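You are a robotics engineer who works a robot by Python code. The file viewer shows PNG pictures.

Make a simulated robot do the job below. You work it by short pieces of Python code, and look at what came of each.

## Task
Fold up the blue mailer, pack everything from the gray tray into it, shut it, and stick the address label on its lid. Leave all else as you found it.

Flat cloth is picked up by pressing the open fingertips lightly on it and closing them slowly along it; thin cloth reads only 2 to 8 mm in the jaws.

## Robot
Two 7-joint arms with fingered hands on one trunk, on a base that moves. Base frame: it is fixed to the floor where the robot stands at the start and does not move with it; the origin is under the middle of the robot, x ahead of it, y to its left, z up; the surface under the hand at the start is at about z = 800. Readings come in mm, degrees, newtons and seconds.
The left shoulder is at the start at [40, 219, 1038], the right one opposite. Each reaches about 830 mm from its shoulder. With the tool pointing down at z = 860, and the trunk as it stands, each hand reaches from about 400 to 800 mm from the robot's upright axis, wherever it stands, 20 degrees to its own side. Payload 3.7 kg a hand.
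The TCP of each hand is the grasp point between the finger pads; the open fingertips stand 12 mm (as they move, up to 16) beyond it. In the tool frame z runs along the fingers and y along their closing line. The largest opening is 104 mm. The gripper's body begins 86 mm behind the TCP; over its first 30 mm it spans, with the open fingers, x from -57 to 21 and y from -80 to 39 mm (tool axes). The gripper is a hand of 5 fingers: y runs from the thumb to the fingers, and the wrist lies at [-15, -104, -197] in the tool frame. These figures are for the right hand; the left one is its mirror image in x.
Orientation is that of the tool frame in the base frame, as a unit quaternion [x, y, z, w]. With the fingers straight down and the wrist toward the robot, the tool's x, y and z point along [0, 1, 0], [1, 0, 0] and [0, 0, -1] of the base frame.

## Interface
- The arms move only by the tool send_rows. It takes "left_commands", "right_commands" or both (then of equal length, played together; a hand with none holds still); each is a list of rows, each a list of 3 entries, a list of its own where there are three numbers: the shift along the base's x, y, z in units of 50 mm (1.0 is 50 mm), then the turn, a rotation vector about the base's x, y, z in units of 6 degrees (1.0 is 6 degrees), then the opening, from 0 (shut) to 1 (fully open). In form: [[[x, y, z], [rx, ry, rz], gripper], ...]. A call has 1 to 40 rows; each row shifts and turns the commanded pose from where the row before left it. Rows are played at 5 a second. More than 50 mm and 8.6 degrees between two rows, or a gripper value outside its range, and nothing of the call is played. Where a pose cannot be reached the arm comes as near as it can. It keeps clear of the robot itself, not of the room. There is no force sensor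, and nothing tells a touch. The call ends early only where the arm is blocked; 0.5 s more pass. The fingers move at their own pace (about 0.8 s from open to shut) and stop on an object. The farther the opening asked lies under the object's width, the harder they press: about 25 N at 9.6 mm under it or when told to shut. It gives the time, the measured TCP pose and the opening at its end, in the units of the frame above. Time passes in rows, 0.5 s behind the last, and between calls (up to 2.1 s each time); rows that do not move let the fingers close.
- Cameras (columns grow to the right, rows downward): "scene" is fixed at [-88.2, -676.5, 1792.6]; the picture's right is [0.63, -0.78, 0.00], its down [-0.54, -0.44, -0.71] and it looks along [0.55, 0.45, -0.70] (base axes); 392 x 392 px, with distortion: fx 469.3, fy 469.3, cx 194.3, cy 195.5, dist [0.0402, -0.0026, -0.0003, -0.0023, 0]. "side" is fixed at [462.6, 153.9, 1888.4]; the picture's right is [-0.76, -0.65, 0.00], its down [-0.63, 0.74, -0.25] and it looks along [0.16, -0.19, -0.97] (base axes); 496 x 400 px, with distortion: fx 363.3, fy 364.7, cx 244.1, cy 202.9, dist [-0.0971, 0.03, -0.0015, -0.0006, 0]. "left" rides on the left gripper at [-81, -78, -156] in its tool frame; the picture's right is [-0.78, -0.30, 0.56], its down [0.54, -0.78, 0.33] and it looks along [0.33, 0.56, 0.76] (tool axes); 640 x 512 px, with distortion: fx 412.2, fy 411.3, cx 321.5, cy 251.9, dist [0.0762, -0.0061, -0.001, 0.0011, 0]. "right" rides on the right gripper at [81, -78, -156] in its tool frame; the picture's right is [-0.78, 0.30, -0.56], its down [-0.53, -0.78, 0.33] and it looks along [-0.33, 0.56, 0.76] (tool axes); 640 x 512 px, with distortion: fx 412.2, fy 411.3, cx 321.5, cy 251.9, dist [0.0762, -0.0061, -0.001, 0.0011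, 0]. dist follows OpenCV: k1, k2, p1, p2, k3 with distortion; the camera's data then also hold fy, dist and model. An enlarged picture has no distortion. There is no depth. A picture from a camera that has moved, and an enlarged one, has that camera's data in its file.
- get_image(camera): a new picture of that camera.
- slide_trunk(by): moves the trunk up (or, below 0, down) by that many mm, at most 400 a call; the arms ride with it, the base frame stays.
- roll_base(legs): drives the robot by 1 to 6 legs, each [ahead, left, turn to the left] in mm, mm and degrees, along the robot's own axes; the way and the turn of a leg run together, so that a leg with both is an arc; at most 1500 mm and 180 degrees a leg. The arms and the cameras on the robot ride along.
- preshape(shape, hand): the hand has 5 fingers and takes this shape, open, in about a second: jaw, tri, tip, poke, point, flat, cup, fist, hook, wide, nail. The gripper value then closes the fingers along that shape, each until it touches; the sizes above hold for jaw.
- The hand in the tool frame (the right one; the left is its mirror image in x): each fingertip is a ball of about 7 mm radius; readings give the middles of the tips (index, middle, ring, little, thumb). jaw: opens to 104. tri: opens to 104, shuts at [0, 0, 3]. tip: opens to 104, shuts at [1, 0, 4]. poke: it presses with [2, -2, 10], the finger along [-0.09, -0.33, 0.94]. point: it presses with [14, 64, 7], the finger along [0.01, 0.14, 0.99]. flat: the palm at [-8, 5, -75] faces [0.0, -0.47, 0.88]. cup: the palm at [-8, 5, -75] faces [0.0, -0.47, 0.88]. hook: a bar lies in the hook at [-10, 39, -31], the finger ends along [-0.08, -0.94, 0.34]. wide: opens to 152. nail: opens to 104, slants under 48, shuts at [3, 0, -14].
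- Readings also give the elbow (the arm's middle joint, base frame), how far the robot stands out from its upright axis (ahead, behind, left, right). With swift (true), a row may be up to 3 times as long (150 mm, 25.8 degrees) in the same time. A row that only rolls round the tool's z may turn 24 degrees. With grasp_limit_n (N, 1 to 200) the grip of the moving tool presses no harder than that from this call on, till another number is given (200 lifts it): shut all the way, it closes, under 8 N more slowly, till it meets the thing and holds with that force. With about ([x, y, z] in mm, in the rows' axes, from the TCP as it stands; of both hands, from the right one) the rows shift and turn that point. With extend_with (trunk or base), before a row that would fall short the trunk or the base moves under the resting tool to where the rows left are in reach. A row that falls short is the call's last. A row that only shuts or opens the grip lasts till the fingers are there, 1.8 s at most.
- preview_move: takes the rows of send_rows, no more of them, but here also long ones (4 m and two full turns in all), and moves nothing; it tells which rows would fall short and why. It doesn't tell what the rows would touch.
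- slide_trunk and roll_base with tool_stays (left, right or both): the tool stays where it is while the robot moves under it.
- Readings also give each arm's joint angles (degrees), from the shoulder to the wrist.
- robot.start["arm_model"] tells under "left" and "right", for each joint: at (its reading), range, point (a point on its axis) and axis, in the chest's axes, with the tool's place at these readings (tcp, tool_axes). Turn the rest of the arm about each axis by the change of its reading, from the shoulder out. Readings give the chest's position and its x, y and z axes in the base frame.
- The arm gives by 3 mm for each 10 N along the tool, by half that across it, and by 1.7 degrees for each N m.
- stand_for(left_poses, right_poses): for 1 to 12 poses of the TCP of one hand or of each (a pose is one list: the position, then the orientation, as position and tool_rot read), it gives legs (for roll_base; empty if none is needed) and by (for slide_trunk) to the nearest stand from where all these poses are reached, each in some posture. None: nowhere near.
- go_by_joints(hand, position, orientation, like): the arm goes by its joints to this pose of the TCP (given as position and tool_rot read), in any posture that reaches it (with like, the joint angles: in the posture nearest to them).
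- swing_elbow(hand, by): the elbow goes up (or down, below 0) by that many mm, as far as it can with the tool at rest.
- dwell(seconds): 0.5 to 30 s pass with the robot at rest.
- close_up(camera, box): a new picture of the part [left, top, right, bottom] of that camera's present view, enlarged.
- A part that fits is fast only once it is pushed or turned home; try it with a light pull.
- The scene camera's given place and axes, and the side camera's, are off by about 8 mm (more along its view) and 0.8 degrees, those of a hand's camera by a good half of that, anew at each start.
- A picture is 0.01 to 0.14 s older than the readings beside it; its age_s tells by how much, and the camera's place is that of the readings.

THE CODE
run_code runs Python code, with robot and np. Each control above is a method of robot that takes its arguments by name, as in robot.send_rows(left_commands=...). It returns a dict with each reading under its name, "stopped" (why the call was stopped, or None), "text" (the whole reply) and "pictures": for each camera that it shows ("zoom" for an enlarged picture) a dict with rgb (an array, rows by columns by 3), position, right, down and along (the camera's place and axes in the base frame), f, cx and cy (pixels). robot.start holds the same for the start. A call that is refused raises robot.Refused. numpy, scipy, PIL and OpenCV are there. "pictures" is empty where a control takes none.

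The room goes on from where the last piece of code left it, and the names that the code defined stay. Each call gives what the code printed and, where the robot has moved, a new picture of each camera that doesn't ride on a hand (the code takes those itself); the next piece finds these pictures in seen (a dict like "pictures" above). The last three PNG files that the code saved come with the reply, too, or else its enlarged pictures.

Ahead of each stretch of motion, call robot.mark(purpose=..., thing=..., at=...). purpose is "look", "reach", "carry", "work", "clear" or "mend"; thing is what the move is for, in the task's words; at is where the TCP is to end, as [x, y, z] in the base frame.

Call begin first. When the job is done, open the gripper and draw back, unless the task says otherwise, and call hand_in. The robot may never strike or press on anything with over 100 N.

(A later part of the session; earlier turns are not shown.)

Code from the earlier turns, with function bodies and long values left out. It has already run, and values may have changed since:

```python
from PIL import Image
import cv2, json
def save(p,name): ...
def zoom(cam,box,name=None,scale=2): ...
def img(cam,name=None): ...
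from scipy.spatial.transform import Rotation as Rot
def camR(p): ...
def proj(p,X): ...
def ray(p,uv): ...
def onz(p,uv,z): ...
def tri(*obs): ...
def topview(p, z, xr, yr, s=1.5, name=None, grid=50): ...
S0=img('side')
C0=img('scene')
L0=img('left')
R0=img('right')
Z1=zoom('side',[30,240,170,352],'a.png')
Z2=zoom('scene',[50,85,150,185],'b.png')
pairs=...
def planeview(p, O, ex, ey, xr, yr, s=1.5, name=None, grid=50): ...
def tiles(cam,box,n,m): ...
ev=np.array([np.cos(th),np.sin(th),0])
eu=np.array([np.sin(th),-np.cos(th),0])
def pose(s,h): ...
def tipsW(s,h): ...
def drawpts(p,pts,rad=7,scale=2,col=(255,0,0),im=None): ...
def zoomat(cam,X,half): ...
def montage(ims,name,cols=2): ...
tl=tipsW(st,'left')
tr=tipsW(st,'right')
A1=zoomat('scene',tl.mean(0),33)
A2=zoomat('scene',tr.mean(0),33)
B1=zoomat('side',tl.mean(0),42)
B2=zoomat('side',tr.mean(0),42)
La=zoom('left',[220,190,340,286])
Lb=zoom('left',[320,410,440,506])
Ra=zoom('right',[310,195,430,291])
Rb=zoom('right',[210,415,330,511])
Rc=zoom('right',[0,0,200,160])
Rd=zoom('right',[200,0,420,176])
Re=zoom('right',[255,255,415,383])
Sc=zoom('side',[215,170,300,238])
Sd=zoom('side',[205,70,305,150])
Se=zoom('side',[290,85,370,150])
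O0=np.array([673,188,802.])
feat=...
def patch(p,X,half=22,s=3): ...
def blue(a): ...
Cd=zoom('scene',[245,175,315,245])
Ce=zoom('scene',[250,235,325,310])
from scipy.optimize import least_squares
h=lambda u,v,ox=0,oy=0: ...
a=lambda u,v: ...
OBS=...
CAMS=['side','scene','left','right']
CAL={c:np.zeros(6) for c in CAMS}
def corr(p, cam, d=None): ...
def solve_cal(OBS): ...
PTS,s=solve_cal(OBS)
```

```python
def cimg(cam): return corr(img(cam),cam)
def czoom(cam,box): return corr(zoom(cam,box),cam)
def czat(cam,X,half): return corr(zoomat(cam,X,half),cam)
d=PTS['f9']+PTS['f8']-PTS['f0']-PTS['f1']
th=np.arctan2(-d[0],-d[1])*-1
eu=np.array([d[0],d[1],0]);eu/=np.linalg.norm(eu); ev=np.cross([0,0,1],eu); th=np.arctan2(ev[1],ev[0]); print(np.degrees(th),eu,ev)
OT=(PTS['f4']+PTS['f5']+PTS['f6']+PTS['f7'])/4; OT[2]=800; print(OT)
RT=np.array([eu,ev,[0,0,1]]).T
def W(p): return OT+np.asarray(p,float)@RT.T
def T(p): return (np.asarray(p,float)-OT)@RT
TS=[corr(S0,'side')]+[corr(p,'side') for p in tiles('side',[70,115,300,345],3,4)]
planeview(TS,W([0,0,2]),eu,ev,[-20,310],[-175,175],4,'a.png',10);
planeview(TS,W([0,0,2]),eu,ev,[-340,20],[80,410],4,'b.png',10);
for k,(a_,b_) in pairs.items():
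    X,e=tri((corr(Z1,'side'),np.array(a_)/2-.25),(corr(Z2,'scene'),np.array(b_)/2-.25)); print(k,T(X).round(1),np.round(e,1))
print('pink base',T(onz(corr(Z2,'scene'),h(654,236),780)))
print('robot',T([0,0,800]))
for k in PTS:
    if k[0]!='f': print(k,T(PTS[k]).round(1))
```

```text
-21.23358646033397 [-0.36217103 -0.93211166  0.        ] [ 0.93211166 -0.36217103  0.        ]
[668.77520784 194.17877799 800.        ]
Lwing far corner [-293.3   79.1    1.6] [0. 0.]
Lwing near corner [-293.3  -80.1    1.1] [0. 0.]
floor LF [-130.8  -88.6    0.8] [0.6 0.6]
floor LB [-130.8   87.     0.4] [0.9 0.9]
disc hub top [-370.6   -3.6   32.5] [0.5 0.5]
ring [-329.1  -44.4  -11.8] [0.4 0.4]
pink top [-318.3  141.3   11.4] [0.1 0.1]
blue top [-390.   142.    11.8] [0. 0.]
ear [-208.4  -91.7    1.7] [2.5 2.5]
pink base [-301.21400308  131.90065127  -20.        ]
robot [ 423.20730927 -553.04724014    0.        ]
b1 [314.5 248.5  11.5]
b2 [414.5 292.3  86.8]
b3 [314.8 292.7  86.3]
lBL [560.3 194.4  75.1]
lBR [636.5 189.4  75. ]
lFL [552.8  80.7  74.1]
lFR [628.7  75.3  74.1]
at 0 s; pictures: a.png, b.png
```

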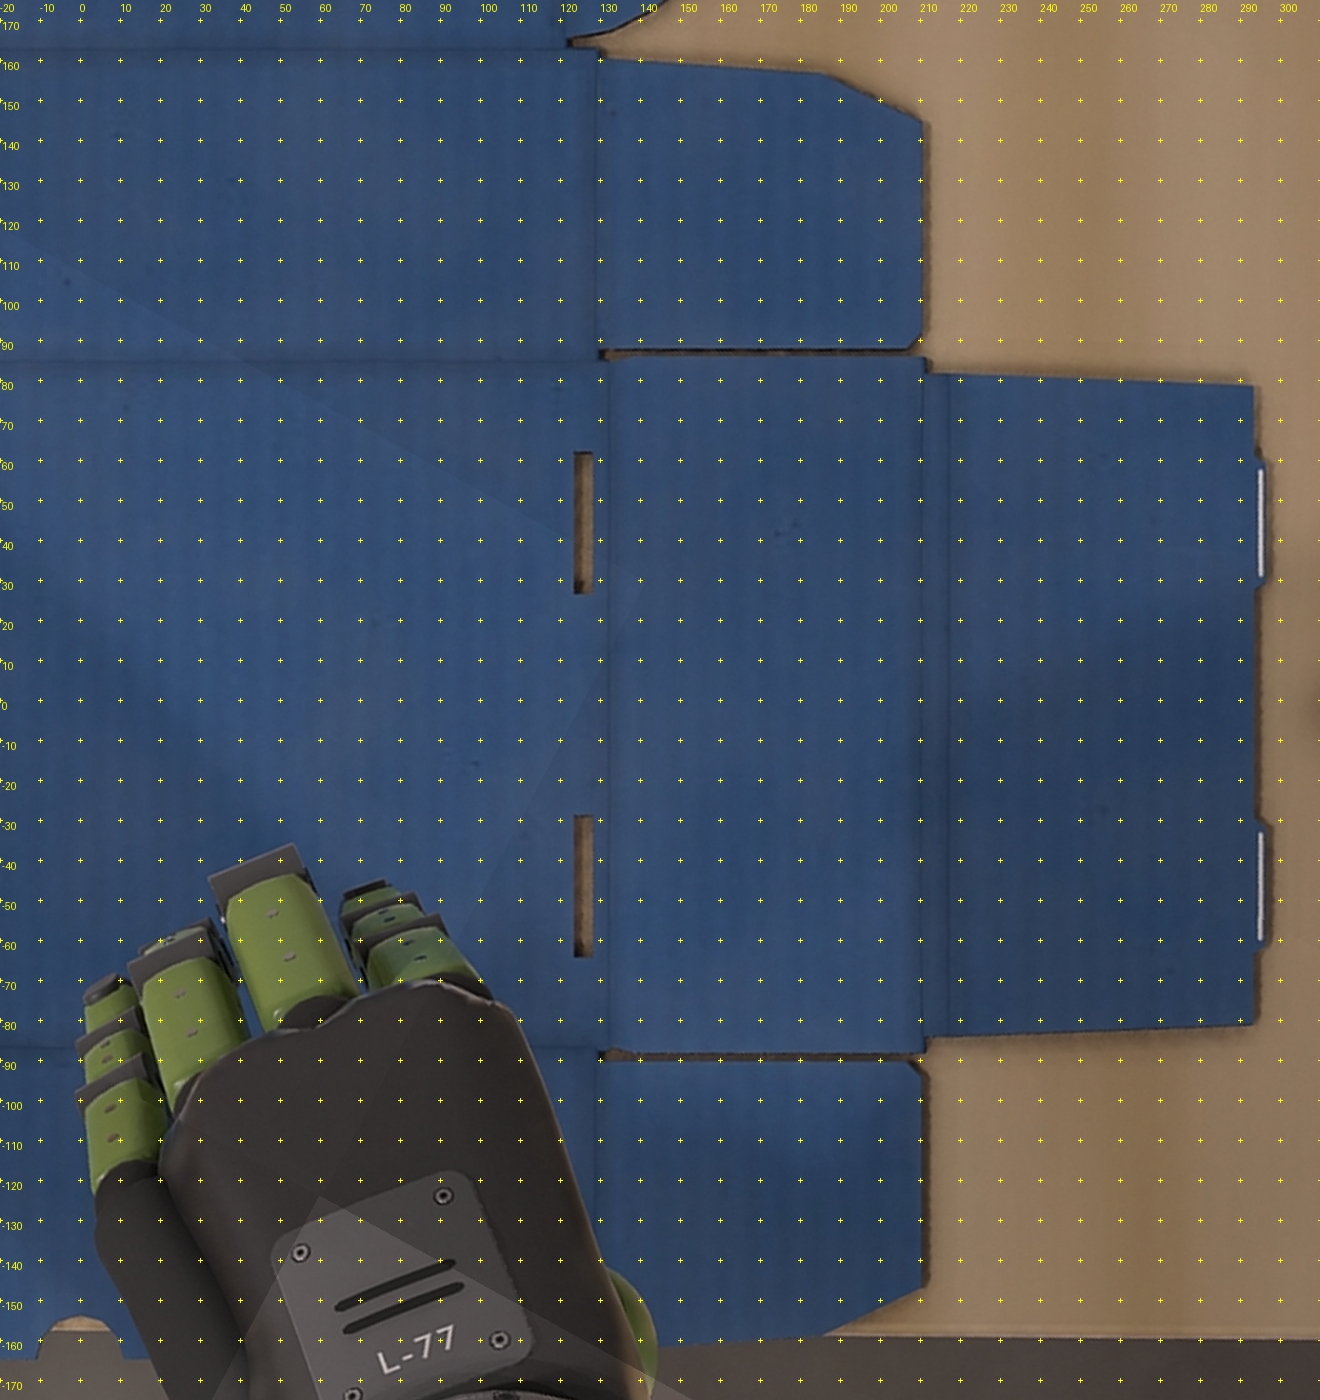

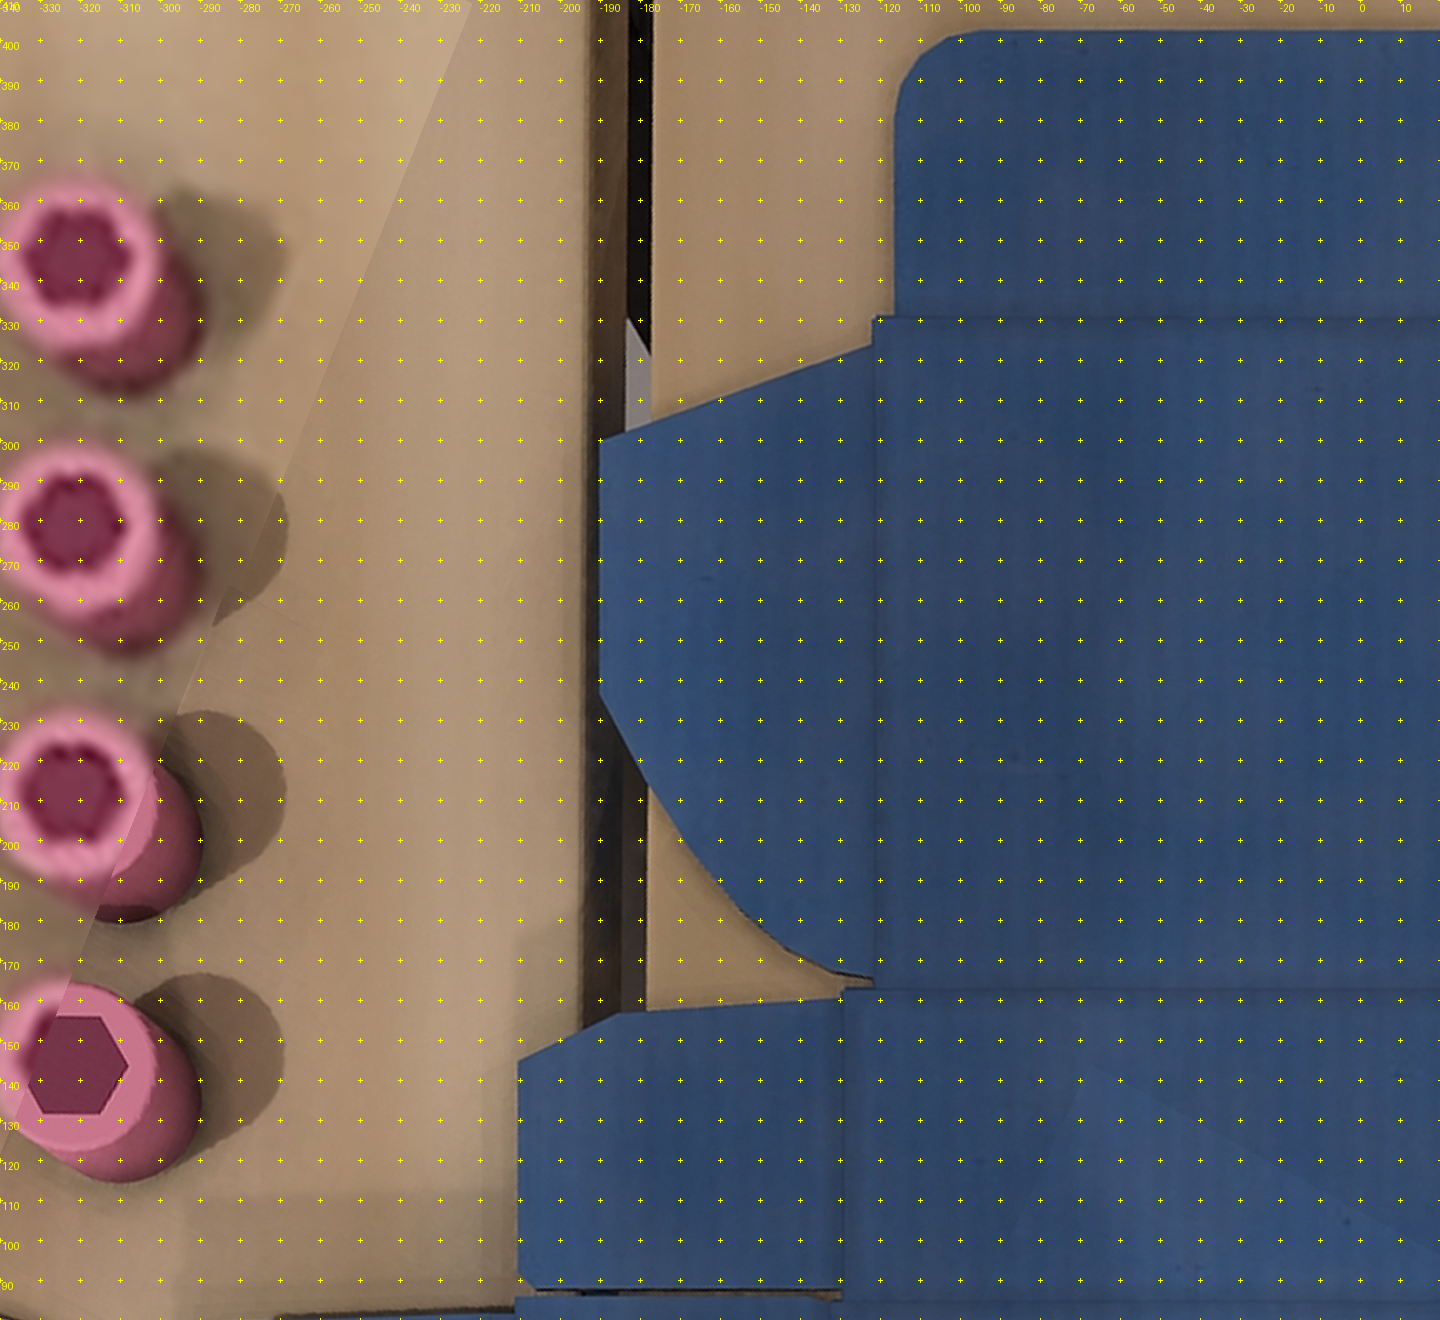

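```python
AM=robot.start['arm_model']
def fk(hand,q):
    m=AM[hand]; R=np.eye(3); t=np.zeros(3); pts=[]; axs=[]
    for i in range(7):
        p=np.array(m['point'][i]); ax=np.array(m['axis'][i]); ax=ax/np.linalg.norm(ax)
        pts.append(R@p+t); axs.append(R@ax)
        Ri=Rot.from_rotvec(ax*np.radians(q[i]-m['at'][i])).as_matrix()
        t=t+R@(p-Ri@p); R=R@Ri
    return R@np.array(m['tcp'])+t, R@np.array(m['tool_axes']).T, np.array(pts), np.array(axs)
def ik(hand,P,R,q0=None,it=60,pref=True):
    m=AM[hand]; lo,hi=np.array(m['range']).T; q=np.array(m['at'] if q0 is None else q0,float); mid=(lo+hi)/2; rg=(hi-lo)/2
    for k in range(it):
        p,r,pts,axs=fk(hand,q)
        e=np.concatenate([P-p,200*Rot.from_matrix(R@r.T).as_rotvec()])
        J=np.concatenate([np.cross(axs,p-pts).T,200*axs.T])
        Jp=J.T@np.linalg.inv(J@J.T+25*np.eye(6))
        dq=np.degrees(Jp@e)
        if pref and k<it-8:
            g=-((q-mid)/rg)**7*25; dq+=(np.eye(7)-Jp@J)@g
        s=np.abs(dq).max()
        if s>15: dq*=15/s
        q=np.clip(q+dq,lo,hi)
    p,r,pts,axs=fk(hand,q)
    err=np.linalg.norm(P-p)+200*np.linalg.norm(Rot.from_matrix(R@r.T).as_rotvec())
    return q,err,min((q-lo).min(),(hi-q).min()),pts
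R0T=Rot.from_matrix(np.array([[-1,0,0],[0,1,0],[0,0,-1.]]))
def ori(yaw=0,pitch=0,roll=0):
    # table frame; yaw + = left, pitch + = fingers raised, roll + = top leans to the hand's right
    return Rot.from_euler('z',yaw,degrees=True)*Rot.from_euler('y',roll,degrees=True)*Rot.from_euler('x',pitch,degrees=True)*R0T
def tochest(stand,P,Q):
    u,v,hd,tz=stand; Rc=Rot.from_euler('z',90+hd,degrees=True)
    return Rc.inv().apply(np.array(P,float)-[u,v,238+tz])-[2.5,0,0],(Rc.inv()*Q).as_matrix()
def chk(stand,hand,poses,q0=None,verbose=True):
    out=[];q=q0
    for nm,(P,Q) in poses:
        q,e,mg,pts=ik(hand,*tochest(stand,P,Q),q0=q)
        out.append((e,mg))
        if verbose: print(hand,nm,'err %.1f margin %.0f'%(e,mg),q.round(0),'elbow',pts[3].round(0),'wrist',pts[5].round(0))
    return out
def at(pt,Q,off): return (np.array(pt,float)-Q.apply(np.array(off,float)),Q)
FT=np.array([11,106,-19.])
Lp=[('dust',at([-215,215,-10],ori(-70,-8),FT)),('dust2',at([-130,200,30],ori(-75,0),FT)),('lid90',at([-110,50,110],ori(-95,0),FT)),('lid115',at([-110,0,100],ori(-95,0),FT)),
('earB0',at([-205,52,40],ori(-100,0),FT)),('earB1',at([-135,-10,40],ori(-90,0),FT)),
('front0',at([-70,-185,-25],ori(-50,5),FT)),('front1',at([-70,-115,50],ori(-45,0),FT)),
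('earF0',at([-205,-142,40],ori(-45,0),FT)),('earF1',at([-135,-80,40],ori(-70,0),FT)),
('wing0',at([-215,-110,-10],ori(-45,0),FT)),('wing1',at([-160,-60,60],ori(-70,0),FT)),('lock',([-148,-45,30],ori(-90,0)))]
Rp=[('hold0',([50,0,12],ori(20,15))),('hold1',([30,-45,12],ori(20,15))),('hold2',([30,-45,12],ori(20,-10)))]
import time
for stand in [(-100,-500,-10,190),(-100,-500,-10,100),(-150,-500,-20,150)]:
    print(stand); chk(stand,'left',Lp); chk(stand,'right',Rp)
```

```text
(-100, -500, -10, 190)
left dust err 23.1 margin 15 [ 62.  23. -53.  17.  88. -65. -81.] elbow [ 307.  327. -130.] wrist [ 576.  389. -230.]
left dust2 err 1.3 margin 7 [ 65.  14. -43.   9.  86. -66. -89.] elbow [ 326.  286. -116.] wrist [ 595.  343. -220.]
left lid90 err 0.0 margin 41 [ 54.  41. -54.  73.  95. -74. -66.] elbow [ 247.  416. -137.] wrist [ 523.  316. -140.]
left lid115 err 0.0 margin 46 [ 49.  48. -56.  87.  95. -69. -60.] elbow [ 215.  444. -139.] wrist [ 474.  307. -150.]
left earB0 err 0.0 margin 37 [ 51.  41. -54.  52. 101. -78. -93.] elbow [ 240.  416. -146.] wrist [ 527.  410. -210.]
left earB1 err 0.0 margin 54 [ 38.  50. -53.  88.  92. -61. -61.] elbow [ 180.  453. -162.] wrist [ 441.  328. -210.]
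left front0 err 0.0 margin 19 [-14.  42. -50. 125.  -5. -45.  28.] elbow [  -9.  419. -243.] wrist [ 143.  173. -294.]
left front1 err 0.0 margin 9 [  5.  41. -50. 135.  12. -70.  29.] elbow [  73.  415. -248.] wrist [ 212.  161. -200.]
left earF0 err 0.0 margin 5 [-11.  77. -45. 139.   7. -39.  47.] elbow [ 36. 525. -88.] wrist [ 162.  290. -210.]
left earF1 err 0.0 margin 25 [ 26.  65. -59. 119.  63. -40. -14.] elbow [ 112.  500. -130.] wrist [ 303.  292. -210.]
left wing0 err 0.0 margin 18 [ -5.  71. -49. 126.  12. -32.  40.] elbow [  41.  514. -119.] wrist [ 191.  305. -260.]
left wing1 err 0.0 margin 27 [ 33.  70. -63. 117.  74. -39. -21.] elbow [ 114.  511. -101.] wrist [ 319.  320. -190.]
left lock err 0.0 margin 50 [ 44.  43. -63.  94.  83. -56. -44.] elbow [ 215.  424. -167.] wrist [ 434.  232. -201.]
right hold0 err 0.0 margin 49 [ 28.  29. -53.  95.  19. -43.  27.] elbow [ 185. -358. -244.] wrist [ 392. -150. -253.]
right hold1 err 0.0 margin 39 [ 22.  30. -52. 105.  11. -47.  31.] elbow [ 155. -363. -257.] wrist [ 344. -138. -253.]
right hold2 err 0.0 margin 45 [ 43.  25. -65.  94.  36. -70.  30.] elbow [ 247. -336. -208.] wrist [ 416.  -96. -204.]
(-100, -500, -10, 100)
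left dust err 0.0 margin 27 [ 67.  29. -54.  29.  86. -72. -70.] elbow [ 305.  359. -101.] wrist [ 593.  399. -142.]
left dust2 err 0.0 margin 38 [ 64.  28. -51.  40.  89. -71. -66.] elbow [ 303.  354. -112.] wrist [ 596.  344. -130.]
left lid90 err 0.0 margin 37 [ 66.  46. -61.  79. 103. -78. -58.] elbow [257. 434. -84.] wrist [523. 316. -50.]
left lid115 err 0.0 margin 42 [ 62.  53. -61.  93. 102. -73. -52.] elbow [226. 461. -88.] wrist [474. 307. -60.]
left earB0 err 0.0 margin 34 [ 61.  49. -61.  64. 107. -81. -83.] elbow [ 236.  447. -100.] wrist [ 527.  410. -120.]
left earB1 err 0.0 margin 47 [ 50.  57. -58.  97.  98. -65. -52.] elbow [ 189.  477. -111.] wrist [ 441.  328. -120.]
left front0 err 0.0 margin 1 [  3.  51. -64. 143.  -3. -62.  40.] elbow [  57.  454. -214.] wrist [ 143.  173. -204.]
left front1 err 28.9 margin 0 [ 37.  49. -68. 144.  25. -81.  50.] elbow [ 178.  446. -174.] wrist [ 223.  162. -118.]
left earF0 err 106.1 margin 0 [ 20.  93. -65. 144.  19. -41.  52.] elbow [ 47. 538.   1.] wrist [ 185.  321. -141.]
left earF1 err 0.0 margin 15 [ 36.  71. -56. 129.  72. -49.  -9.] elbow [116. 515. -88.] wrist [ 303.  292. -120.]
left wing0 err 0.0 margin 3 [ 11.  85. -58. 141.  20. -37.  46.] elbow [ 58. 534. -44.] wrist [ 192.  305. -170.]
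left wing1 err 0.0 margin 18 [ 37.  75. -52. 126.  81. -50. -17.] elbow [107. 522. -72.] wrist [ 319.  320. -100.]
left lock err 0.0 margin 41 [ 52.  47. -60. 103.  86. -65. -35.] elbow [ 226.  438. -134.] wrist [ 434.  232. -111.]
right hold0 err 0.0 margin 37 [ 36.  32. -52. 107.  26. -56.  29.] elbow [ 211. -375. -214.] wrist [ 392. -150. -163.]
right hold1 err 0.0 margin 28 [ 32.  34. -54. 116.  19. -60.  35.] elbow [ 193. -382. -223.] wrist [ 344. -138. -163.]
right hold2 err 0.0 margin 41 [ 61.  30. -74. 102.  49. -74.  39.] elbow [ 289. -360. -133.] wrist [ 416.  -96. -114.]
(-150, -500, -20, 150)
left dust err 0.0 margin 44 [ 54.  41. -50.  46.  87. -65. -60.] elbow [ 246.  418. -136.] wrist [ 532.  449. -192.]
left dust2 err 0.0 margin 50 [ 52.  38. -46.  52.  87. -64. -59.] elbow [ 253.  401. -147.] wrist [ 545.  395. -180.]
left lid90 err 0.0 margin 43 [ 51.  53. -51.  87.  96. -72. -53.] elbow [ 205.  463. -118.] wrist [ 477.  355. -100.]
left lid115 err 0.0 margin 44 [ 46.  59. -51. 100.  95. -66. -47.] elbow [ 175.  482. -116.] wrist [ 430.  338. -110.]
left earB0 err 0.0 margin 41 [ 42.  56. -46.  73. 102. -74. -78.] elbow [ 175.  475. -131.] wrist [ 465.  449. -170.]
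left earB1 err 0.0 margin 42 [ 32.  61. -47. 102.  90. -57. -47.] elbow [ 138.  490. -133.] wrist [ 395.  353. -170.]
left front0 err 0.0 margin 11 [-13.  39. -54. 133. -15. -59.  40.] elbow [  -8.  409. -251.] wrist [ 128.  149. -254.]
left front1 err 0.0 margin 2 [  9.  39. -52. 142.   8. -84.  41.] elbow [  90.  406. -252.] wrist [ 198.  149. -160.]
left earF0 err 76.0 margin 0 [-10.  81. -50. 144.  -5. -52.  65.] elbow [ 39. 530. -67.] wrist [ 137.  285. -194.]
left earF1 err 0.0 margin 14 [ 20.  72. -53. 130.  52. -42.   7.] elbow [  88.  517. -101.] wrist [ 265.  293. -170.]
left wing0 err 0.0 margin 6 [ -8.  76. -52. 138.  -3. -44.  63.] elbow [ 39. 524. -90.] wrist [ 153.  287. -220.]
left wing1 err 0.0 margin 15 [ 24.  79. -54. 129.  63. -38.   0.] elbow [ 81. 528. -66.] wrist [ 275.  324. -150.]
left lock err 0.0 margin 39 [ 41.  51. -57. 105.  78. -57. -29.] elbow [ 187.  455. -153.] wrist [ 404.  257. -161.]
right hold0 err 0.0 margin 48 [ 38.  25. -55.  91.  34. -44.  13.] elbow [ 227. -339. -225.] wrist [ 429. -126. -212.]
right hold1 err 0.0 margin 42 [ 32.  28. -55. 102.  26. -48.  19.] elbow [ 199. -353. -238.] wrist [ 380. -123. -213.]
right hold2 err 0.0 margin 44 [ 53.  21. -69.  89.  46. -69.  22.] elbow [ 284. -315. -175.] wrist [ 444.  -69. -164.]
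at 0 s; pictures: none, as the robot has not moved
```

```python
print(T(C0['position']),T(S0['position']))
planeview([corr(S0,'side'),corr(C0,'scene')],W([0,0,-800]),eu,ev,[-1200,1200],[-1300,300],0.4,'a.png',200);
zoom('scene',[0,100,200,392],'b.png');
```

```text
[1085.72433135 -390.25078609  992.6       ] [ 112.21500612 -177.59050844 1088.4       ]
at 0 s; pictures: a.png, b.png
```

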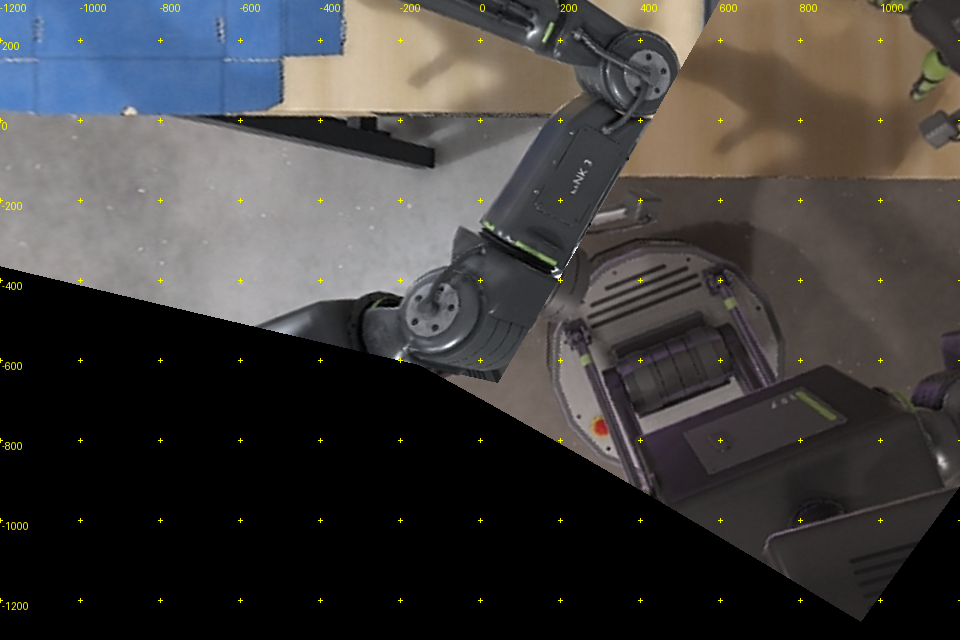

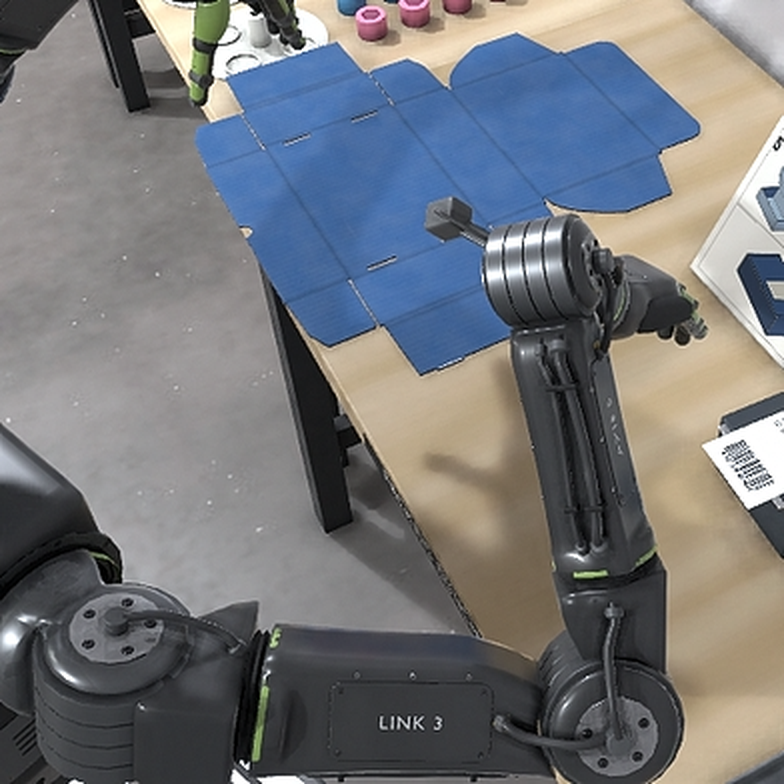

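```python
RTr=Rot.from_matrix(RT)
ST=dict(robot.start); CMD={}
def meas(h):
    P,Q=pose(ST,h); return T(P),RTr.inv()*Q
def upd(r,reset=()):
    for k,v in r.items():
        if k!='pictures': ST[k]=v
    for h_ in reset: CMD[h_]=meas(h_)
    if r.get('stopped'): print('STOPPED',r['stopped'])
    return r
def standT():
    x,y,hd=ST['robot x, y, heading']; p=T([x,y,800]); return (p[0],p[1],hd-np.degrees(th),ST['chest position'][2]-1038)
def leg_to(u,v,hd):
    u0,v0,h0,_=standT(); t=np.radians(hd-h0); a0=np.radians(90+h0)
    D=np.array([[np.cos(a0),np.sin(a0)],[-np.sin(a0),np.cos(a0)]])@np.array([u-u0,v-v0])
    V=np.eye(2) if abs(t)<1e-4 else np.array([[np.sin(t)/t,-(1-np.cos(t))/t],[(1-np.cos(t))/t,np.sin(t)/t]])
    d=np.linalg.solve(V,D); return [float(d[0]),float(d[1]),float(hd-h0)]
def mark(purpose,thing,P): robot.mark(purpose=purpose,thing=thing,at=[float(x) for x in W(P).round(0)])
def ypr(Q):
    e=(Q*R0T.inv()).as_euler('ZYX',degrees=True); return np.round([e[0],e[2],e[1]],1)
def show():
    for h_ in ('left','right'):
        P,Q=meas(h_); s='%s P %s ypr %s w %.1f %s'%(h_,P.round(1),ypr(Q),ST[h_+'_gripper_width'],ST[h_+'_shape'])
        if h_ in CMD: s+=' dev %s %.1fdeg'%((P-CMD[h_][0]).round(1),np.degrees((Q*CMD[h_][1].inv()).magnitude()))
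        print(s,'q',np.round(ST[h_+'_joint angles']).astype(int).tolist())
    print('stand',np.round(standT(),1),'t',ST['time_s'])
mark('reach','blue mailer',[50,0,12])
r=upd(robot.slide_trunk(by=150,tool_stays='both'),('left','right')); show()
lg=leg_to(-140,-520,-18); print(lg)
r=upd(robot.roll_base(legs=[lg]),('left','right')); show(); print(r['text'])
```

```text
left P [  98.7 -144.4  289.2] ypr [21.2 -0.2  0.2] w 103.5 jaw dev [0. 0. 0.] 0.0deg q [77, 39, -54, 114, 56, -104, 58]
right P [541.6 -14.1 227.3] ypr [21.2 -0.1  0.1] w 103.6 jaw dev [0. 0. 0.] 0.0deg q [43, 60, -24, 122, 57, -93, 39]
stand [ 421.7 -553.5   21.1  150. ] t 2.9
[49.84174707539284, 571.598737964049, -39.13358646033397]
left P [-135.7   -3.4  289.7] ypr [-17.6  -0.1   0. ] w 103.5 jaw dev [0. 0. 0.] 0.0deg q [77, 39, -54, 114, 56, -104, 58]
right P [ 291.4 -179.5  227.9] ypr [-17.6  -0.1   0. ] w 103.6 jaw dev [0. 0. 0.] 0.0deg q [43, 60, -24, 122, 57, -93, 39]
stand [-143.7 -522.8  -17.4  150.5] t 6.4
time_s: 6.4
left_position: [714.8, 321.9, 1089.7]
left_tool_rot: [0.902, 0.432, 0.0, -0.001]
left_gripper_width: 103.5
left_shape: jaw
left_fingertips: [[-5.9, 58.4, 2.6], [10.9, 59.7, 3.7], [28.7, 59.9, 0.1], [43.2, 56.7, -19.1], [-0.1, -59.6, 3.0]]
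left_joint angles: [77.3, 38.8, -53.9, 113.6, 55.8, -103.5, 58.3]
left_elbow: [712.6, 647.0, 1143.0]
right_position: [395.9, -12.4, 1027.9]
right_tool_rot: [0.902, 0.432, 0.0, -0.001]
right_gripper_width: 103.6
right_shape: jaw
right_fingertips: [[5.7, 58.3, 3.7], [-11.0, 59.0, 4.7], [-28.1, 59.9, 0.2], [-43.0, 57.0, -19.1], [-0.1, -59.0, 1.7]]
right_joint angles: [43.2, 60.3, -23.6, 122.2, 56.7, -93.0, 39.2]
right_elbow: [53.3, 26.1, 1082.9]
trunk travel left (down, up): [-426.0, 46.0]
robot x, y, heading: [233.5, 517.5, -38.6]
stands out: [573.0, 326.0, 478.0, 572.0]
chest position: [230.1, 510.4, 1188.5]
chest axes: [[0.78, -0.6258, -0.0019], [0.6258, 0.78, 0.0021], [0.0002, -0.0028, 1.0]]
at 6 s; pictures: scene, side
```

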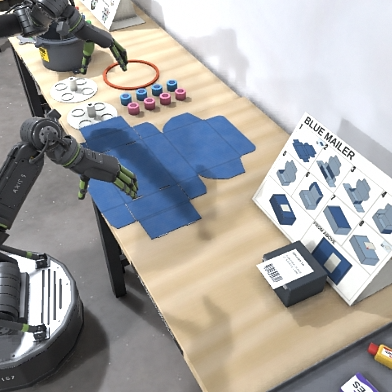

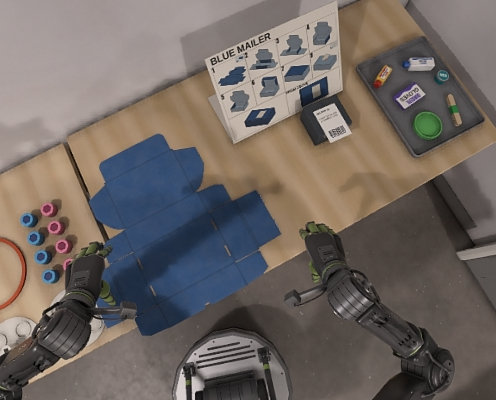

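```python
from scipy.spatial.transform import Slerp
GR={'left':1.0,'right':1.0}
def seg(a,b,step=35,rstep=7,gstep=.25,n=None):
    (P0,Q0,g0),(P1,Q1,g1)=a,b
    rv=(Q1*Q0.inv()).as_rotvec()
    if n is None: n=int(max(1,np.ceil(np.linalg.norm(P1-P0)/step-1e-6),np.ceil(np.degrees(np.linalg.norm(rv))/rstep-1e-6),np.ceil(abs(g1-g0)/gstep-1e-6)))
    return [(P0+(P1-P0)*k/n,Rot.from_rotvec(rv*k/n)*Q0,g0+(g1-g0)*k/n) for k in range(1,n+1)]
def path(h,wps,step=35,rstep=7,start=None,rnd=1):
    # waypoint: (P,Q,g[,step]); None keeps the value before
    cur=start or (CMD[h][0],CMD[h][1],GR[h]); first=cur; out=[]; soft=[]
    for w in wps:
        w=list(w)+[None]*(4-len(w))
        nxt=(cur[0] if w[0] is None else np.array(w[0],float),cur[1] if w[1] is None else w[1],cur[2] if w[2] is None else w[2])
        s=seg(cur,nxt,w[3] or step,rstep); out+=s; soft+=[(w[3] or step)>=20]*len(s); cur=nxt
    for _ in range(rnd):
        Ps=[first[0]]+[o[0] for o in out]
        out=[((Ps[i]+2*Ps[i+1]+Ps[i+2])/4,o[1],o[2]) if i<len(out)-1 and soft[i] and soft[i+1] else o for i,o in enumerate(out)]
    return out
def torows(h,S):
    P,Q=CMD[h]; rows=[]
    for p,q,g in S:
        rows.append([[float(x) for x in RT@(p-P)/50],[float(x) for x in RT@np.degrees((q*Q.inv()).as_rotvec())/6],float(np.clip(g,0,1))]); P,Q=p,q
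    return rows
def pad(h,S,n): return list(S)+[S[-1] if S else (CMD[h][0],CMD[h][1],GR[h])]*(n-len(S))
def wait(h,n): return [(CMD[h][0],CMD[h][1],GR[h])]*n
def preview(left=None,right=None):
    S={k:v for k,v in (('left',left),('right',right)) if v}; n=max(len(v) for v in S.values())
    k=int(np.ceil(n/40)); idx=list(range(n-1,-1,-k))[::-1]
    r=robot.preview_move(**{h_+'_commands':torows(h_,[pad(h_,v,n)[i] for i in idx]) for h_,v in S.items()}); print('preview',n,r['text'][:600]); return r
def play(left=None,right=None,quiet=False,**kw):
    S={k:v for k,v in (('left',left),('right',right)) if v}; n=max(len(v) for v in S.values())
    S={k:pad(k,v,n) for k,v in S.items()}
    for i in range(0,n,40):
        r=robot.send_rows(**{h_+'_commands':torows(h_,v[i:i+40]) for h_,v in S.items()},**kw); upd(r)
        for h_,v in S.items():
            e=v[i:i+40][-1]; CMD[h_]=(e[0],e[1]); GR[h_]=e[2]
        if r.get('stopped'):
            print(r['text'][:900]); break
    if not quiet: show()
    return r
def tips(h): return T(tipsW(ST,h))
Qh=ori(20,0)
pr=path('right',[([75,-45,70],Qh,.38),([50,-30,26],Qh,.38,15)])
pl=path('left',[([-290,120,130],ori(-72,-5),1.0)])
preview(left=pl,right=pr)
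mark('reach','blue mailer',[50,-30,26])
r=play(left=pl,right=pr); print(r['text']); print(tips('right').round(1))
img('right','a.png');img('left','b.png');
```

```text
preview 13 every row is in reach
left fingertips at the last pose, as now bent (base frame): [[876.0, 366.0, 923.0], [893.0, 364.0, 922.0], [910.0, 361.0, 926.0], [925.0, 362.0, 945.0], [889.0, 482.0, 934.0]]
right fingertips at the last pose, as now bent (base frame): [[683.0, 166.0, 826.0], [683.0, 149.0, 825.0], [683.0, 132.0, 829.0], [681.0, 117.0, 848.0], [566.0, 162.0, 827.0]]
left P [-292.3  118.9  132.1] ypr [-71.8  -4.9  -0.4] w 104.0 jaw dev [-2.3 -1.1  2.1] 0.4deg q [62, 49, -48, 68, 88, -77, -45]
right P [ 46.7 -29.1  29.2] ypr [20.1  0.   0. ] w 39.1 jaw dev [-3.3  0.9  3.2] 0.1deg q [43, 21, -53, 91, 38, -67, 13]
stand [-143.9 -522.8  -17.4  150.5] t 10.0
time_s: 10.0
left_position: [885.5, 423.6, 932.1]
left_tool_rot: [0.999, -0.027, -0.002, -0.043]
left_gripper_width: 104.0
left_shape: jaw
left_fingertips: [[-5.9, 58.4, 2.6], [10.9, 59.7, 3.7], [28.7, 59.9, 0.1], [43.2, 56.7, -19.1], [-0.1, -59.6, 3.0]]
left_joint angles: [61.5, 49.4, -48.5, 68.2, 88.3, -76.9, -44.9]
left_elbow: [698.5, 716.3, 1096.8]
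right_position: [624.7, 161.2, 829.2]
right_tool_rot: [0.714, 0.7, 0.0, 0.0]
right_gripper_width: 39.1
right_shape: jaw
right_fingertips: [[5.6, 26.7, 4.1], [-10.2, 27.4, 4.0], [-26.9, 27.0, 0.4], [-42.6, 30.0, -11.8], [0.3, -28.2, 3.2]]
right_joint angles: [43.3, 20.8, -52.7, 91.0, 37.7, -66.6, 13.3]
right_elbow: [235.5, 106.7, 977.8]
left joints allow a turn about the tool's z of: [40.0, -190.0]
right joints allow a turn about the tool's z of: [110.0, -100.0]
trunk travel left (down, up): [-426.0, 46.0]
robot x, y, heading: [233.6, 517.6, -38.6]
stands out: [646.0, 325.0, 526.0, 392.0]
chest position: [233.2, 513.2, 1188.5]
chest axes: [[0.78, -0.6258, -0.0028], [0.6258, 0.78, -0.0013], [0.0029, -0.0008, 1.0]]
[[ 32.3  -6.   25.1]
 [ 46.9   0.1  25.2]
 [ 62.7   5.5  28.8]
 [ 76.4  13.7  41. ]
 [ 56.1 -55.7  26. ]]
at 10 s; pictures: scene, side, a.png, b.png
```

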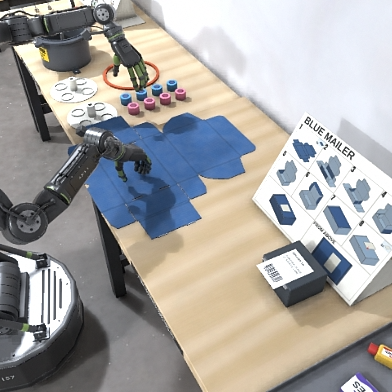

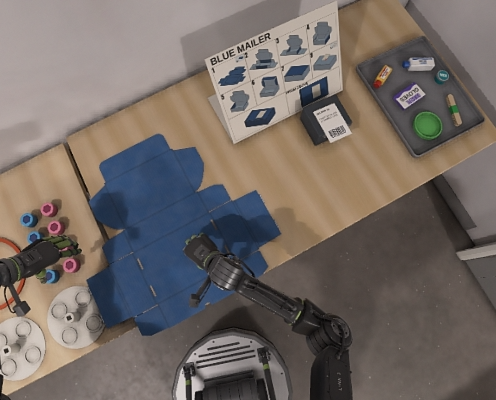

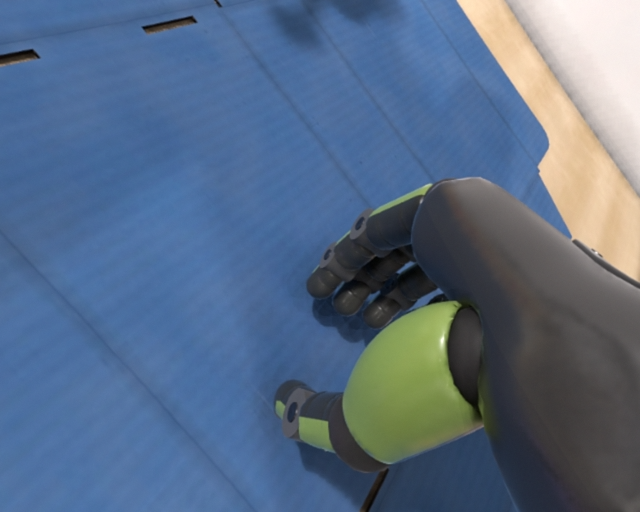

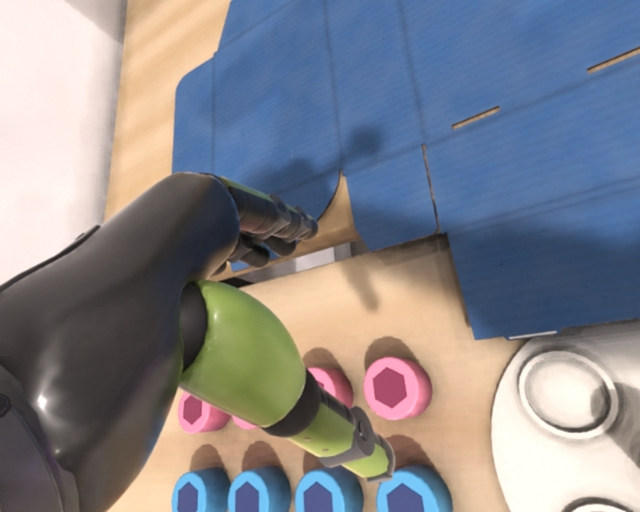

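```python
r=robot.get_image(camera='right'); print(r.keys()); print(r['text'])
p=r['pictures']['right']; P,Q=pose(ST,'right'); print(p['position'], P+Q.apply([81,-78,-156]))
rr=robot.preview_move(right_commands=[[[0,0,0],[0,0,0],.38]],left_commands=[[[0,0,0],[0,0,0],1]]); print(rr['text'])
print(tipsW(ST,'right').round(1))
print(W(CMD['right'][0]),W(CMD['left'][0]))
```

```text
dict_keys(['stopped', 'text', 'taken', 'pictures'])
taken
[550.3 245.8 986.1] [548.3190943  243.72852382 985.2       ]
every row is in reach
left fingertips at the last pose, as now bent (base frame): [[876.0, 366.0, 923.0], [893.0, 364.0, 922.0], [910.0, 361.0, 926.0], [925.0, 362.0, 945.0], [889.0, 482.0, 934.0]]
right fingertips at the last pose, as now bent (base frame): [[652.0, 167.0, 825.0], [651.0, 150.0, 825.0], [651.0, 134.0, 829.0], [654.0, 117.0, 841.0], [597.0, 162.0, 826.0]]
[[651.5 166.3 825.1]
 [651.9 150.5 825.2]
 [651.2 133.8 828.8]
 [653.9 118.  841. ]
 [596.5 162.1 826. ]]
[622.70330654 158.43832598 826.        ] [885.65820584 421.03063533 930.        ]
at 10 s; pictures: scene, side
```

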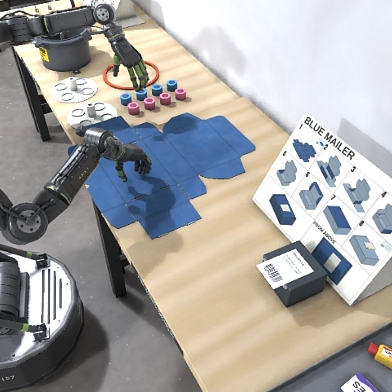

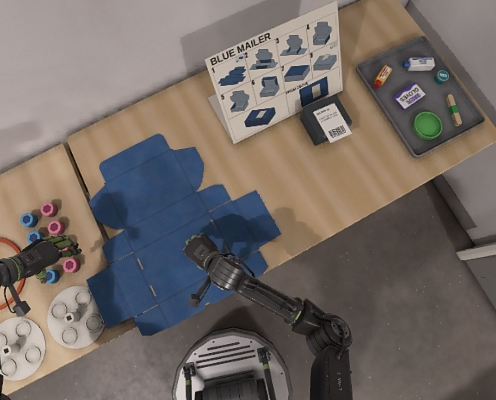

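```python
import re
def sync(hs=('left','right')):
    rr=robot.preview_move(**{h_+'_commands':[[[0,0,0],[0,0,0],GR[h_]]] for h_ in hs})
    for h_ in hs:
        m=re.search(h_+r' fingertips at the last pose[^:]*: (\[\[.*?\]\])',rr['text'])
        if not m: print('no sync',rr['text']); continue
        tp=T(np.array(json.loads(m.group(1)))); Q=CMD[h_][1]
        P=(tp-Q.apply(np.array(ST[h_+'_fingertips']))).mean(0)
        print(h_,'sync',(P-CMD[h_][0]).round(1)); CMD[h_]=(P,Q)
sync()
mark('work','blue mailer',[50,-30,11])
r=play(right=path('right',[([50,-30,17],None,None,10),([50,-30,11],None,None,3)])); print(tips('right').round(1))
r=upd(robot.preshape(shape='flat',hand='left')); show(); print(ST['left_fingertips'], ST['right_fingertips'])
sync()
```

```text
left sync [-1.6 -1.1  1.1]
right sync [-3.2  0.9  3.2]
left P [-292.6  118.6  132.4] ypr [-71.8  -4.9  -0.4] w 104.0 jaw dev [-1.1 -0.4  1.3] 0.4deg q [62, 49, -48, 68, 88, -77, -45]
right P [ 48.4 -28.4  14.9] ypr [20.3  0.3  0. ] w 39.2 jaw dev [-1.6  1.6  3.9] 0.4deg q [42, 21, -53, 89, 37, -64, 12]
stand [-143.9 -522.8  -17.4  150.4] t 11.0
[[ 33.3  -6.   10.5]
 [ 48.5   0.9  11.1]
 [ 64.3   6.3  14.7]
 [ 78.   14.5  26.9]
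 [ 57.9 -54.9  11.5]]
left P [-292.4  118.7  132.3] ypr [-71.8  -4.9  -0.4] w 0.0 flat dev [-0.8 -0.2  1.2] 0.4deg q [62, 49, -48, 68, 88, -77, -45]
right P [ 50.2 -28.3  14. ] ypr [20.2  0.3  0. ] w 39.9 jaw dev [0.2 1.7 3. ] 0.4deg q [42, 21, -53, 89, 37, -64, 12]
stand [-143.9 -522.8  -17.4  150.4] t 11.9
[[-11.1, 90.5, -18.2], [9.5, 102.3, -15.3], [31.8, 92.0, -17.3], [53.0, 69.5, -30.0], [-46.6, 52.4, -45.0]] [[5.6, 27.8, 3.5], [-10.2, 27.4, 4.0], [-26.9, 27.0, 0.4], [-42.6, 30.0, -11.8], [0.3, -28.2, 3.2]]
left sync [ 0.4  0.5 -0.3]
right sync [ 0.2 -0.1  0.1]
at 12 s; pictures: scene, side
```

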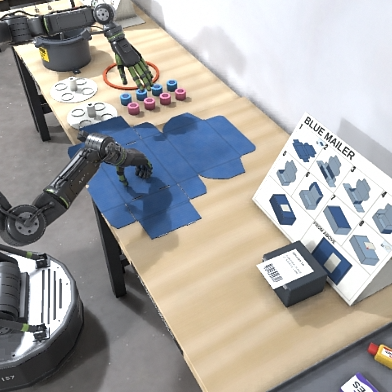

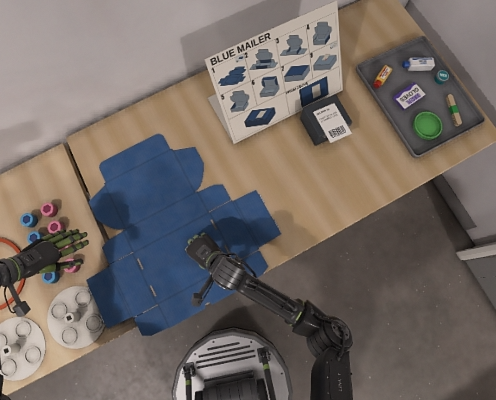

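```python
mark('work','blue mailer',[32,-75,11])
r=play(right=path('right',[([32,-75,11],None,None,10)])); print(ST['right_fingertips'])
def top(name='a.png',z=2,xr=(-400,330),yr=(-260,420),s=1.6,n=2,m=2):
    c=proj(S0,W([[xr[0],yr[0],z],[xr[0],yr[1],z],[xr[1],yr[0],z],[xr[1],yr[1],z]]))
    box=[max(0,c[:,0].min()),max(0,c[:,1].min()),min(496,c[:,0].max()),min(400,c[:,1].max())]
    ts=[cimg('side')]+[corr(p,'side') for p in tiles('side',[float(b) for b in box],n,m)]
    return planeview(ts,W([0,0,z]),eu,ev,xr,yr,s,name,50)
top();
p=czat('scene',W([-250,140,90]),40); drawpts(p,tipsW(ST,'left')).save('b.png')
```

```text
left P [-292.5  118.8  132.2] ypr [-71.8  -4.9  -0.4] w 0.0 flat dev [-1.4 -0.6  1.4] 0.4deg q [62, 49, -48, 68, 88, -77, -45]
right P [ 30.8 -71.7  15. ] ypr [20.2  0.2 -0.1] w 39.3 jaw dev [-1.2  3.3  4. ] 0.3deg q [37, 24, -54, 100, 33, -68, 18]
stand [-143.9 -522.8  -17.4  150.4] t 13.4
[[5.6, 27.8, 3.5], [-10.2, 27.4, 4.0], [-26.9, 27.0, 0.4], [-42.6, 30.0, -11.8], [0.1, -27.0, 3.1]]
at 13 s; pictures: scene, side, a.png, b.png
```

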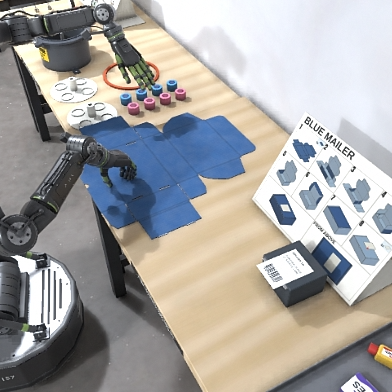

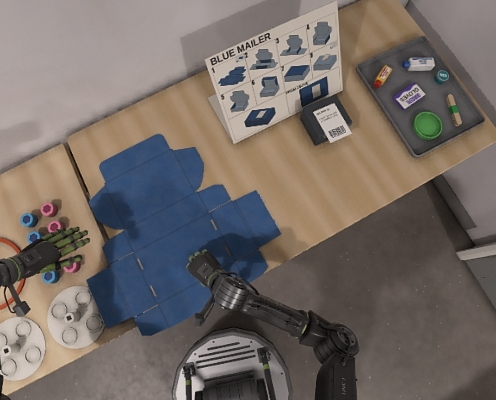

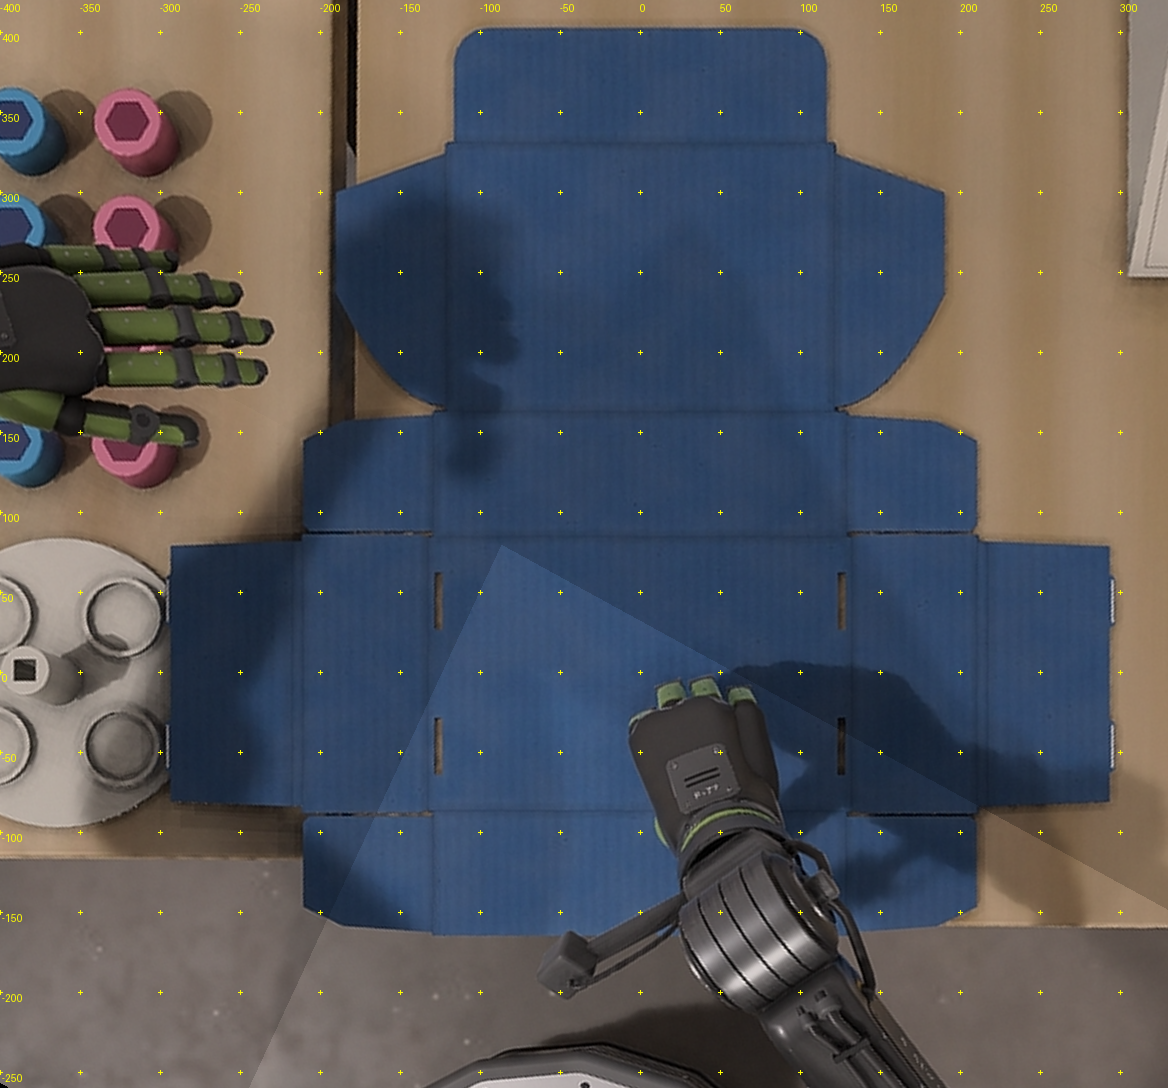

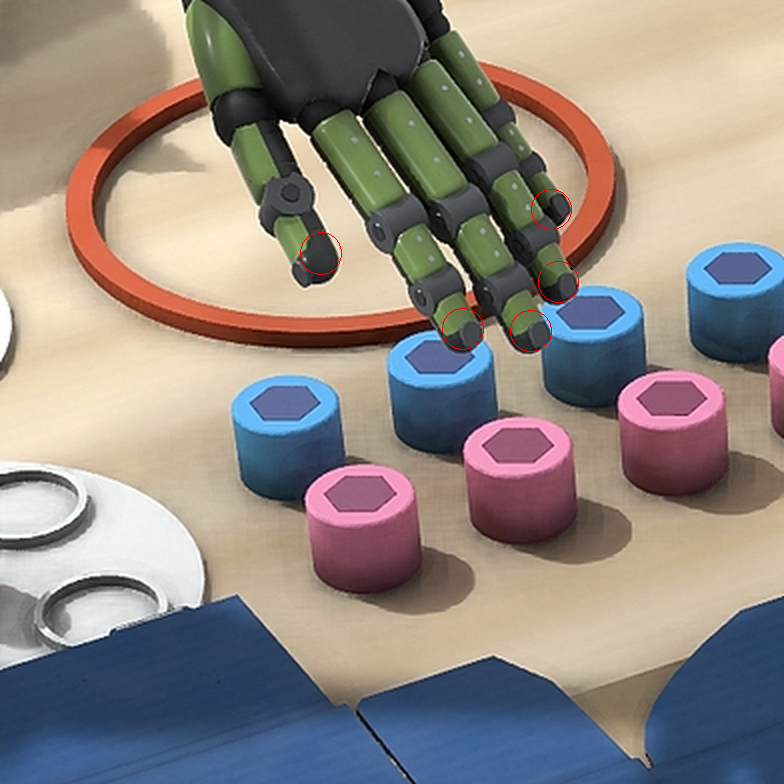

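```python
FL=np.array(ST['left_fingertips']); FT=FL[1]
def tp(pt,Q,g=None,step=None,off=None):
    P,Q=at(pt,Q,FT if off is None else off); return (P,Q,g,step)
Qd=ori(-70,2)
print(tips('left').round(0))
pl=path('left',[tp([-203,270,45],Qd),tp([-203,270,-8],Qd,None,14)])
pl2=path('left',[tp([-186,270,-9],Qd),tp([-182,270,8],Qd),tp([-140,268,20],Qd),tp([-135,250,70],ori(-75,2))],start=pl[-1])
preview(left=pl+pl2)
```

```text
[[-195.  139.  150.]
 [-194.  163.  141.]
 [-209.  182.  147.]
 [-237.  194.  158.]
 [-223.  101.  176.]]
preview 15 left hand would fall short: row 4, 5, 6, 7, 8, 9 (row 4: the arm is stretched; short by 11.0 mm and 1.0 degrees; no clear posture reaches the last pose from here; it does with the base 100.0 mm ahead and 0.0 to the left; it does with the tool turned by [-3.0, -30.0, 1.0] degrees about the base axes; with extend_with the robot looks for a place from which the rows are in reach)
left fingertips at the last pose, as now bent (base frame): [[928.0, 242.0, 877.0], [950.0, 230.0, 871.0], [973.0, 236.0, 876.0], [996.0, 259.0, 884.0], [905.0, 285.0, 898.0]]
at 13 s; pictures: scene, side
```

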